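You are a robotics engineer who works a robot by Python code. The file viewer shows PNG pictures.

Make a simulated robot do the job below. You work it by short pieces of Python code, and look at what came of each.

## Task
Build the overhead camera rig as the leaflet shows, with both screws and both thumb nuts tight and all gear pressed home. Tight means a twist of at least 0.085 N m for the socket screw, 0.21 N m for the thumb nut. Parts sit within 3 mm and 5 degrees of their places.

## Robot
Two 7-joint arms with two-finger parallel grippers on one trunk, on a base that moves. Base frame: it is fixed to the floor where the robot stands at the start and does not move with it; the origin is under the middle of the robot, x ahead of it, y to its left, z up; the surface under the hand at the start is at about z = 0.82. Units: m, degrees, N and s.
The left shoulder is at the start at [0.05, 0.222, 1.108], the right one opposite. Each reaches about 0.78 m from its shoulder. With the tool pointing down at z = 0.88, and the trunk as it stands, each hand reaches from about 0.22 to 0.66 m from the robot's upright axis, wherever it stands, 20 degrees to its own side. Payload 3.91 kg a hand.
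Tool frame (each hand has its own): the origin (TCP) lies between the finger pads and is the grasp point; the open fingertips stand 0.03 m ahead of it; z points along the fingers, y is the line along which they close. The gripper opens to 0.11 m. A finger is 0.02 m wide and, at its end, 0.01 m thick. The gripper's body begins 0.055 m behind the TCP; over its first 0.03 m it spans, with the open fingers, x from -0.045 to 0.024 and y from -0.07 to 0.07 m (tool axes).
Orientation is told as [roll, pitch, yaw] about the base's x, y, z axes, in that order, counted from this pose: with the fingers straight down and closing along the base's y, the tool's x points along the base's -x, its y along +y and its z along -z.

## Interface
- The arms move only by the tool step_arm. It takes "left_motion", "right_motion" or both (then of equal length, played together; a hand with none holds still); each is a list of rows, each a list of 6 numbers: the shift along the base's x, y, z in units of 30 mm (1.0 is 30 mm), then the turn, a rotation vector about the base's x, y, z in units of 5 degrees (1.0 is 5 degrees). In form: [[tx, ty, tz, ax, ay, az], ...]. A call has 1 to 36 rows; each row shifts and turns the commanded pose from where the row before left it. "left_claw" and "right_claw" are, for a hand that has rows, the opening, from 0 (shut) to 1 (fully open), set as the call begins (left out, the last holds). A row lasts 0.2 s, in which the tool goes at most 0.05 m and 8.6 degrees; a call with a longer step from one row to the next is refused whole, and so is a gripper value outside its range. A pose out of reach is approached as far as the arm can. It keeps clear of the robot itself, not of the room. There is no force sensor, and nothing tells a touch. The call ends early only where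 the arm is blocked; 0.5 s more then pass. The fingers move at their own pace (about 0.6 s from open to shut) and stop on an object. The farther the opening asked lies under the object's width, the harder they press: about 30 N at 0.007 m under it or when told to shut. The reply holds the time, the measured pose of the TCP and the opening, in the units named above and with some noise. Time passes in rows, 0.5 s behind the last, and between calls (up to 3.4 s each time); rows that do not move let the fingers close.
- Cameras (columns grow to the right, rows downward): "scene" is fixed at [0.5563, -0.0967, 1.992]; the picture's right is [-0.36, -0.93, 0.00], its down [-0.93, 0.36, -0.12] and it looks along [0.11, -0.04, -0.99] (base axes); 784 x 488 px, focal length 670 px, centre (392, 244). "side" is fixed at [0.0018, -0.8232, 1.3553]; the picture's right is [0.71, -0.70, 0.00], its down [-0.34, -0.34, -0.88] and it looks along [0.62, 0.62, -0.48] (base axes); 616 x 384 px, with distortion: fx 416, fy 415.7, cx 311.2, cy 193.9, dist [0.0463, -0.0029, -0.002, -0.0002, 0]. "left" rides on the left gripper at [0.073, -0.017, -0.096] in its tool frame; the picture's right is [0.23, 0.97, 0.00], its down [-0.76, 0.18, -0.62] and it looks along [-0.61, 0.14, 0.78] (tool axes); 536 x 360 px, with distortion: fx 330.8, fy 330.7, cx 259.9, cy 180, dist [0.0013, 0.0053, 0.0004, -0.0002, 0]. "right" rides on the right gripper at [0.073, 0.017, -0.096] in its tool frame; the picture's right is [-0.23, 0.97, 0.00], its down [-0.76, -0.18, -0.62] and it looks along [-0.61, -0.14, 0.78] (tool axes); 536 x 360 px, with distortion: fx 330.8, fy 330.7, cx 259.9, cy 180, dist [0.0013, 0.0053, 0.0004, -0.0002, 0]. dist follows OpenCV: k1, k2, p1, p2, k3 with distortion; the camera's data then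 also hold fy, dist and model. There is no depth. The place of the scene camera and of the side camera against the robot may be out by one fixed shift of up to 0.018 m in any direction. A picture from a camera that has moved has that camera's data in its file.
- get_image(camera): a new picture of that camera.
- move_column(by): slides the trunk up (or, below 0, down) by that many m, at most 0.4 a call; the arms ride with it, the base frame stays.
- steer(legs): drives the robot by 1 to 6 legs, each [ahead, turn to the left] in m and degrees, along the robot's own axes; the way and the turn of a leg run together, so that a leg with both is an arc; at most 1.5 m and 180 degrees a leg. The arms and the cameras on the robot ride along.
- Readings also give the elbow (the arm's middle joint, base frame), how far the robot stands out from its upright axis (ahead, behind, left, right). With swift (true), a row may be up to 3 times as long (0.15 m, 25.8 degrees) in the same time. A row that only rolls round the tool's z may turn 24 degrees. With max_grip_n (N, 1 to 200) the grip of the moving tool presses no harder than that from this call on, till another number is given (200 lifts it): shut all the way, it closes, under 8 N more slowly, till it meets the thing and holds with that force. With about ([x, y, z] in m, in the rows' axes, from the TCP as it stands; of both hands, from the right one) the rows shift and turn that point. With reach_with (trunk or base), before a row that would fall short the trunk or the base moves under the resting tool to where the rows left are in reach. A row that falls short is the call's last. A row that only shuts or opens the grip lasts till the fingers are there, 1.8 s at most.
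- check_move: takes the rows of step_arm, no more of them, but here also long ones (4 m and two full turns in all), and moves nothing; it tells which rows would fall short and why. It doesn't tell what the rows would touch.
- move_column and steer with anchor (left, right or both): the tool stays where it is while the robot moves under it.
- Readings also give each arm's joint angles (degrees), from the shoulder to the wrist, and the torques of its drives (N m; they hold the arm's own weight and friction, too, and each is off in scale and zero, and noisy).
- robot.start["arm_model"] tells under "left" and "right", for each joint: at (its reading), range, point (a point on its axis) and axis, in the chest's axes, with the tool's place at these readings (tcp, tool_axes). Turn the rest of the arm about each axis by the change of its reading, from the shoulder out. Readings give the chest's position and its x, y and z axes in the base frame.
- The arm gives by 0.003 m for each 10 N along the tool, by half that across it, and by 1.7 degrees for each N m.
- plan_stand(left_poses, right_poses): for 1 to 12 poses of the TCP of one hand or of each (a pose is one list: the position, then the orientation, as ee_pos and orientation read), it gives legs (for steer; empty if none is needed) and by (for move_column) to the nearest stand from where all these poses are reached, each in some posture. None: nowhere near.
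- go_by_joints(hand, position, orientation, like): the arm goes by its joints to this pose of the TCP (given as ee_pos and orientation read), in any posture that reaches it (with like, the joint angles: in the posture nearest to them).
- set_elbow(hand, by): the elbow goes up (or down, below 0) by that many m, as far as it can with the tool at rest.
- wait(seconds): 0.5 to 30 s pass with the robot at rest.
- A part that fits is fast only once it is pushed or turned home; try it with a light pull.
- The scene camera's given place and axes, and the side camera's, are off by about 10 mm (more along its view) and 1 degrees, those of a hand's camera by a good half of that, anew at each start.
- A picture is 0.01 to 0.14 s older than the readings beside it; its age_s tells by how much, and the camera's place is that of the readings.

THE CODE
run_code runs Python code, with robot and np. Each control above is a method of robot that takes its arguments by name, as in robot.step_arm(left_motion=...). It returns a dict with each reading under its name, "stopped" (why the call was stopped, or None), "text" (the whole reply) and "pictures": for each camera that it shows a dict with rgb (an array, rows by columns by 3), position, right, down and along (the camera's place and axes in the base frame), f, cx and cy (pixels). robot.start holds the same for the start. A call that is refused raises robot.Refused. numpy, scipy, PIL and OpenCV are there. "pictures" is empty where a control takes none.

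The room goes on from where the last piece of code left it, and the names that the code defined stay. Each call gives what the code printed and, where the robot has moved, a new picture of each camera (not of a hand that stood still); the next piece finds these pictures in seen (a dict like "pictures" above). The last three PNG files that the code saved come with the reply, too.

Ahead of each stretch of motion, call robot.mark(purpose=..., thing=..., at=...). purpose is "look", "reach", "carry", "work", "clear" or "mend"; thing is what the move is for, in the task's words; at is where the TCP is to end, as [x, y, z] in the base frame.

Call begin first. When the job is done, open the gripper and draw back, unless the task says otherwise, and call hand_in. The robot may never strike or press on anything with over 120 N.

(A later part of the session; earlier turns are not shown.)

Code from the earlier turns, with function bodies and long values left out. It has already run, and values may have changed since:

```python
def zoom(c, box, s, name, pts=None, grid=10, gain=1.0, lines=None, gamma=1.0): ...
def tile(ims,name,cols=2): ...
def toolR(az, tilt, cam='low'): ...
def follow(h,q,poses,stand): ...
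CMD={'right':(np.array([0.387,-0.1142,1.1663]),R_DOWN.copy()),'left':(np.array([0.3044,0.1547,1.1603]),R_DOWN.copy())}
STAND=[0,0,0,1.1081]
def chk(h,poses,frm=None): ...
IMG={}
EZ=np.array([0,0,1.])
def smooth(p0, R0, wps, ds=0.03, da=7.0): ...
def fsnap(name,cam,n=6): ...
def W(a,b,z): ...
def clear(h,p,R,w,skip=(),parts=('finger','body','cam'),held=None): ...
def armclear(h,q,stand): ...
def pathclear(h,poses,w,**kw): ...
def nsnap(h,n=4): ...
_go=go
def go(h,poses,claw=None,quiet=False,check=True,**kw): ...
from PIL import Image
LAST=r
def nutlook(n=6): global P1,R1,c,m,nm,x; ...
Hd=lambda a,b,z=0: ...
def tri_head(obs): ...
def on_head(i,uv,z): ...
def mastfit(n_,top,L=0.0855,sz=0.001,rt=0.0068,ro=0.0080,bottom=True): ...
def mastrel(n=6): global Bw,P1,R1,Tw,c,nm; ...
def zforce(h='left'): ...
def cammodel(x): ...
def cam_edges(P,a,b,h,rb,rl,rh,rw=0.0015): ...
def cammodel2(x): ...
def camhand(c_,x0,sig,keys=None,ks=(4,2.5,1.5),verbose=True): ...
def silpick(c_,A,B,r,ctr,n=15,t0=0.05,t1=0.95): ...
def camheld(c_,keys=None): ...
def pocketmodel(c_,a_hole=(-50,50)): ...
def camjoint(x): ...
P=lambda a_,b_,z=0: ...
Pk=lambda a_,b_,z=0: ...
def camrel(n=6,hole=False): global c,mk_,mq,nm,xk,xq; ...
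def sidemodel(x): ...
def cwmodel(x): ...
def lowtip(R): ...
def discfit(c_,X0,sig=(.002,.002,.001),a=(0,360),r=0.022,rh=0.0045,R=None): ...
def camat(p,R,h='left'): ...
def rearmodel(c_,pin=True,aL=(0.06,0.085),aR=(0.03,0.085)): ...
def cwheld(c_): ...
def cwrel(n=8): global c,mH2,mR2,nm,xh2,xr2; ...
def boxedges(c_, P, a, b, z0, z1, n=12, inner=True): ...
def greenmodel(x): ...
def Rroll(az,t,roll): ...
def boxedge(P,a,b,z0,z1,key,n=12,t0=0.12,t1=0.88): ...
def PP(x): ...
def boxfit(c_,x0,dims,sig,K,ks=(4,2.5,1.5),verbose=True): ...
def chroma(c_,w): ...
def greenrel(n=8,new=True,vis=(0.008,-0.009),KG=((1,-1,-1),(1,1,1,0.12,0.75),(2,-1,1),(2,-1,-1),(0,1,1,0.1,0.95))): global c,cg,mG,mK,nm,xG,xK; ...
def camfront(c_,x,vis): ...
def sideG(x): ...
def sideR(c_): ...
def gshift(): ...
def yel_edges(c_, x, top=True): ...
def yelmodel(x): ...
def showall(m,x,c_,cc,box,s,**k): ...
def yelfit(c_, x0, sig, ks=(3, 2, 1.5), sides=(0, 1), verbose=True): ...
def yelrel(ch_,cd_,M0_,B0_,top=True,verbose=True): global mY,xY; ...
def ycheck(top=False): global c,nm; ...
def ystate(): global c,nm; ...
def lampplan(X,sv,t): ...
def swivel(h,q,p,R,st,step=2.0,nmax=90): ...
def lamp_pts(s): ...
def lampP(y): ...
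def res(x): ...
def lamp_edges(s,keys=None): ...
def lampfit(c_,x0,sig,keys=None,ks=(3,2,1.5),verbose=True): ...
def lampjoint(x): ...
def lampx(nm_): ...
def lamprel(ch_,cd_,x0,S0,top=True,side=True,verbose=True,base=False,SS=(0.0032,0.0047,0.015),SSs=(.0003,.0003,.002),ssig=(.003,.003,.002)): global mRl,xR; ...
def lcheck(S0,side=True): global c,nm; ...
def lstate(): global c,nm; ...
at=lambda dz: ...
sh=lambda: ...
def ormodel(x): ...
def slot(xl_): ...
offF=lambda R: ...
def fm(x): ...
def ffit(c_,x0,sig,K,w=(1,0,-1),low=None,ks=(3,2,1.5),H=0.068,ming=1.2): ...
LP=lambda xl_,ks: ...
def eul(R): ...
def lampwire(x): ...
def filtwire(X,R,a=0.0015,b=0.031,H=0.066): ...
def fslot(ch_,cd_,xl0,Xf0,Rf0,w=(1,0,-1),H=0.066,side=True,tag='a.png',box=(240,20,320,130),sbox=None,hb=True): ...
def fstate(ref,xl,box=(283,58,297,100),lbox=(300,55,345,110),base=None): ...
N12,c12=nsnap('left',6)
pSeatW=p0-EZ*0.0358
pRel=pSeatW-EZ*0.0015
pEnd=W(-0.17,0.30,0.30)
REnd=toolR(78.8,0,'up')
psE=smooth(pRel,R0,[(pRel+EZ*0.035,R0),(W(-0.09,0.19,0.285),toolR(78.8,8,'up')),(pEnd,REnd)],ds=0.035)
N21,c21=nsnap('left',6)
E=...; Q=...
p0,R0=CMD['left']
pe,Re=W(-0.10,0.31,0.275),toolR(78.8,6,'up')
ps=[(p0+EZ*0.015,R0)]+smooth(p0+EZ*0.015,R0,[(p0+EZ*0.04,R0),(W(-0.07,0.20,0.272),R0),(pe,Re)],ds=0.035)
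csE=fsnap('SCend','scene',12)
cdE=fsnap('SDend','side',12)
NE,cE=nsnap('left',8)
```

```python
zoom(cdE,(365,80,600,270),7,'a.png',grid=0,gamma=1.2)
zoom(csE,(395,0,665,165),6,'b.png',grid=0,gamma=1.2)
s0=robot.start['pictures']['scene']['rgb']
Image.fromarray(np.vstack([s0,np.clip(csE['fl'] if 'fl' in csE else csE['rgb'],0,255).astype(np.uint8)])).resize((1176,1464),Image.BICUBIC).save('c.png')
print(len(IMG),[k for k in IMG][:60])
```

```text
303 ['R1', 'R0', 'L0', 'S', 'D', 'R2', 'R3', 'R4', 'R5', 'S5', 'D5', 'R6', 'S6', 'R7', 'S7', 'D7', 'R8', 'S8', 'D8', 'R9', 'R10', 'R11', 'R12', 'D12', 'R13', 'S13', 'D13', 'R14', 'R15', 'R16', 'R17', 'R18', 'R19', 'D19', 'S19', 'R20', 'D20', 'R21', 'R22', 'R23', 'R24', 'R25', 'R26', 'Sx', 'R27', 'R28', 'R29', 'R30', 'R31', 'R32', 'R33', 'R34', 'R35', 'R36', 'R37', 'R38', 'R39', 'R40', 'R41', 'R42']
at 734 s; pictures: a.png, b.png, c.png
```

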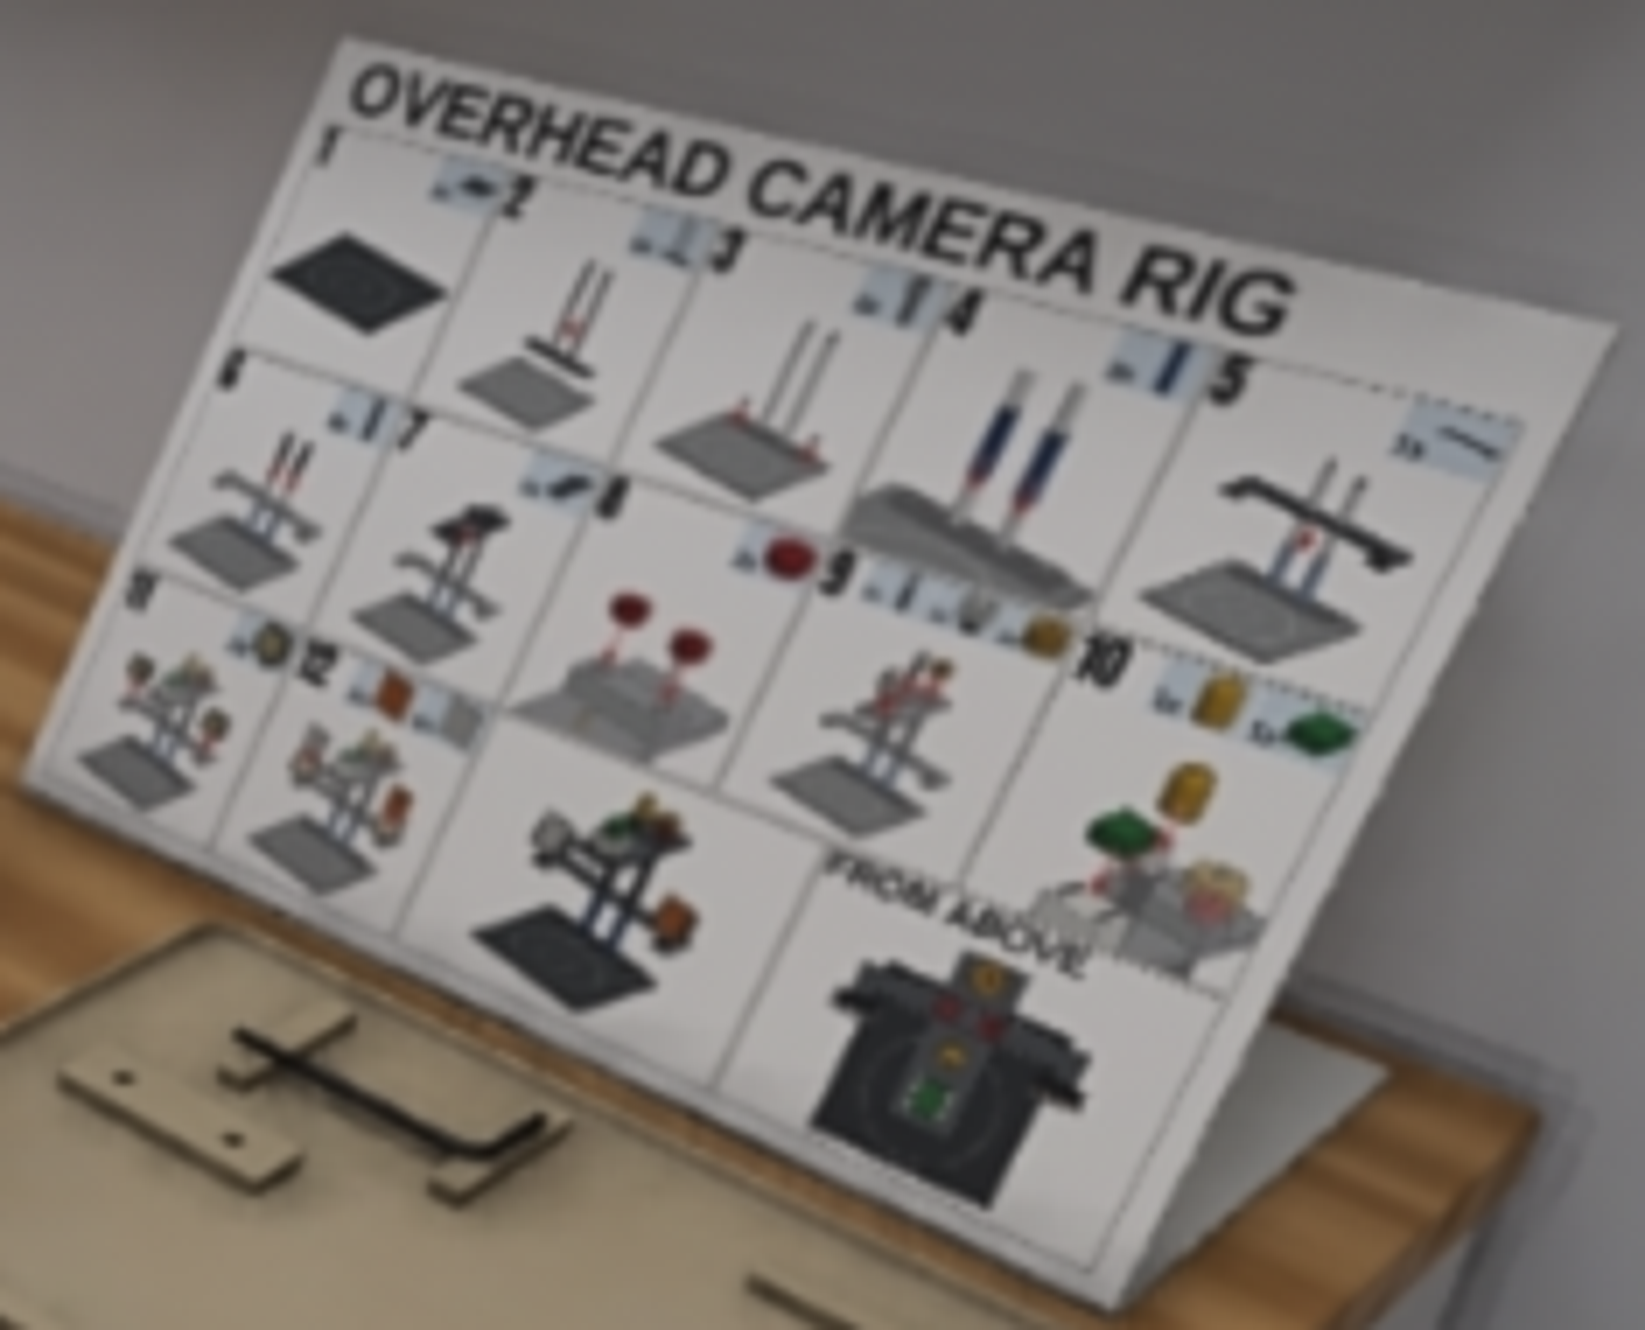

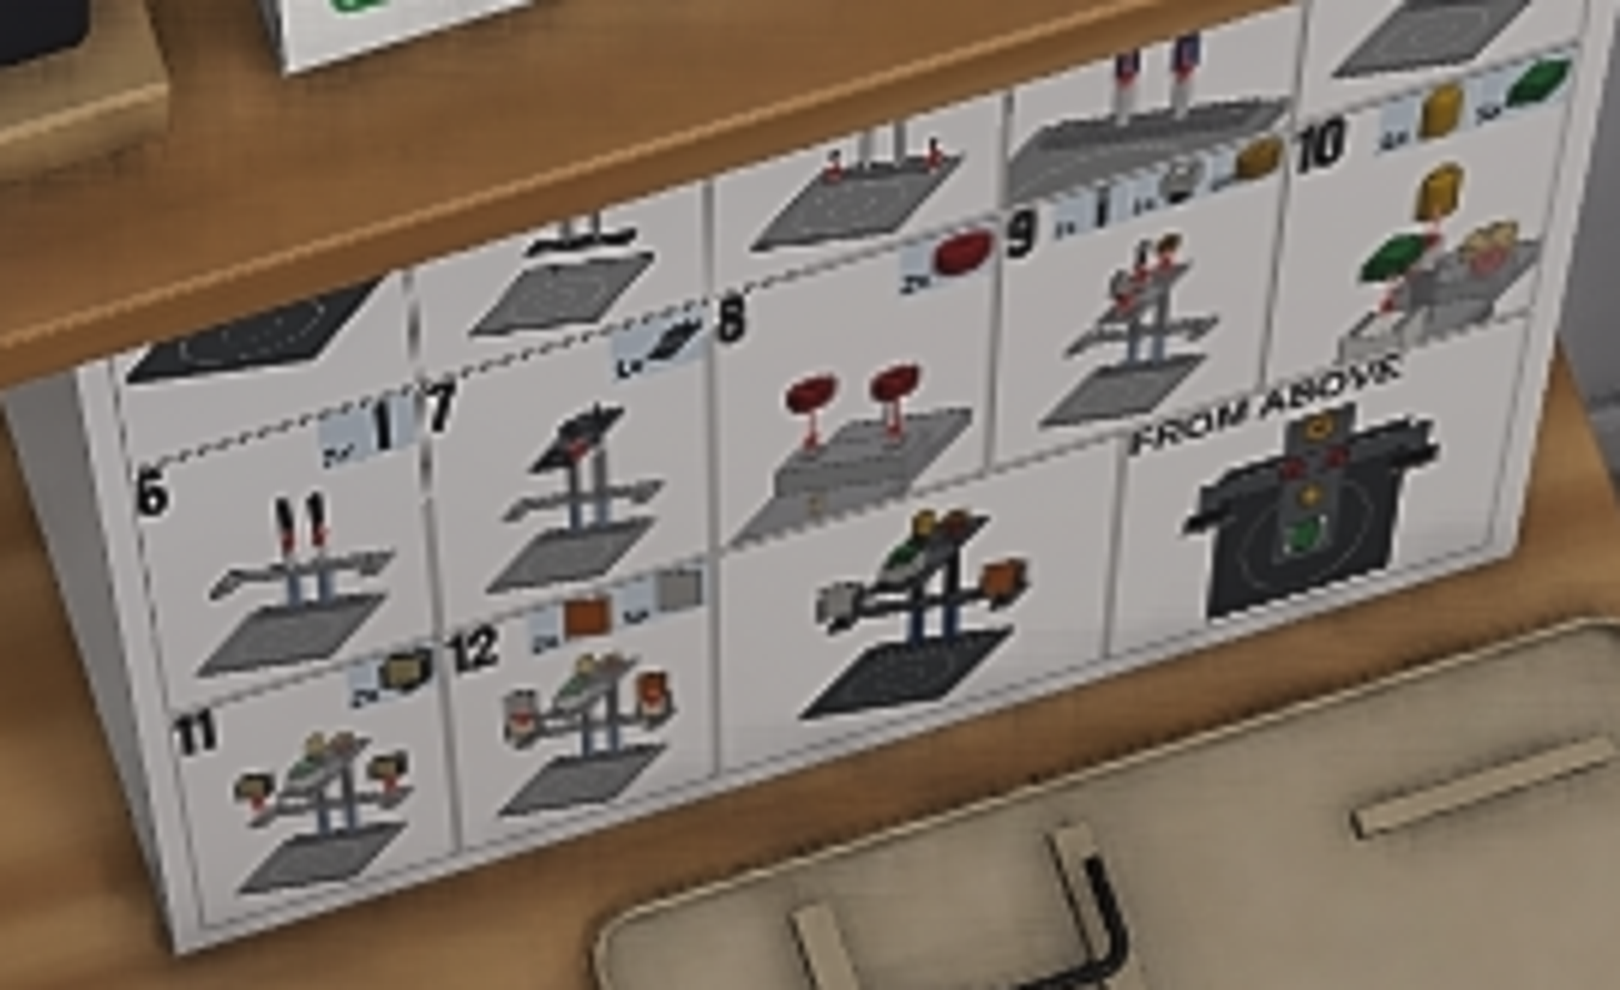

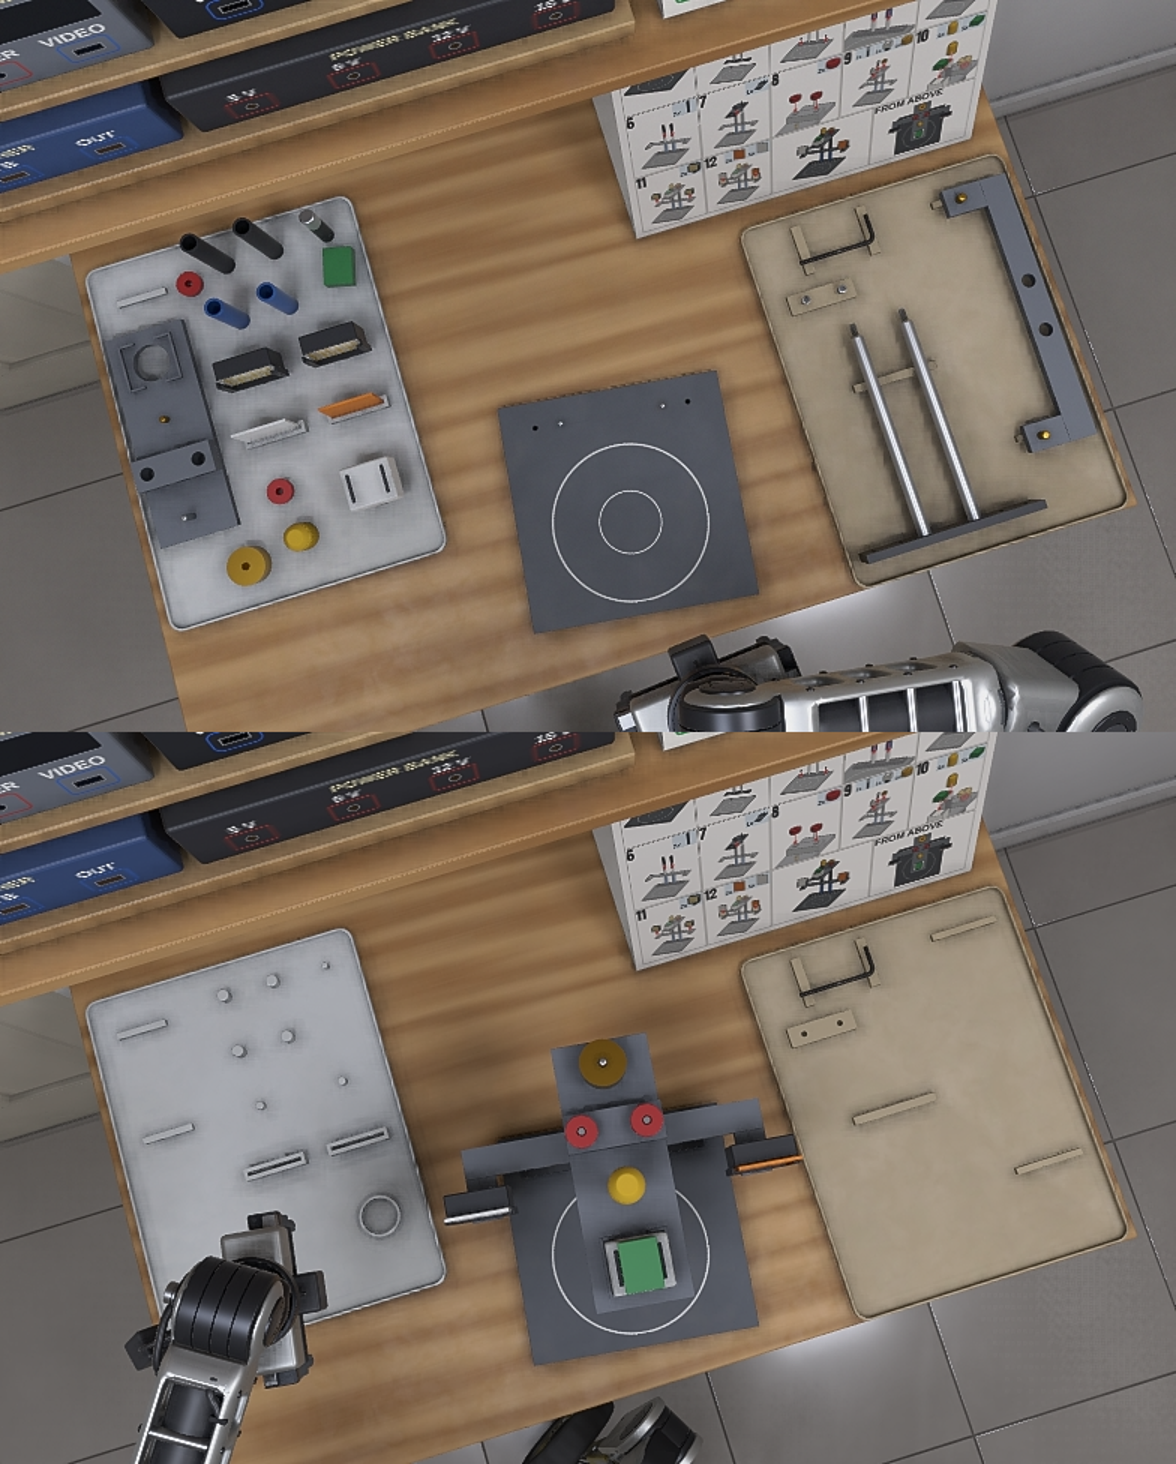

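Request:
hand_in()

```text
Handed in.
```

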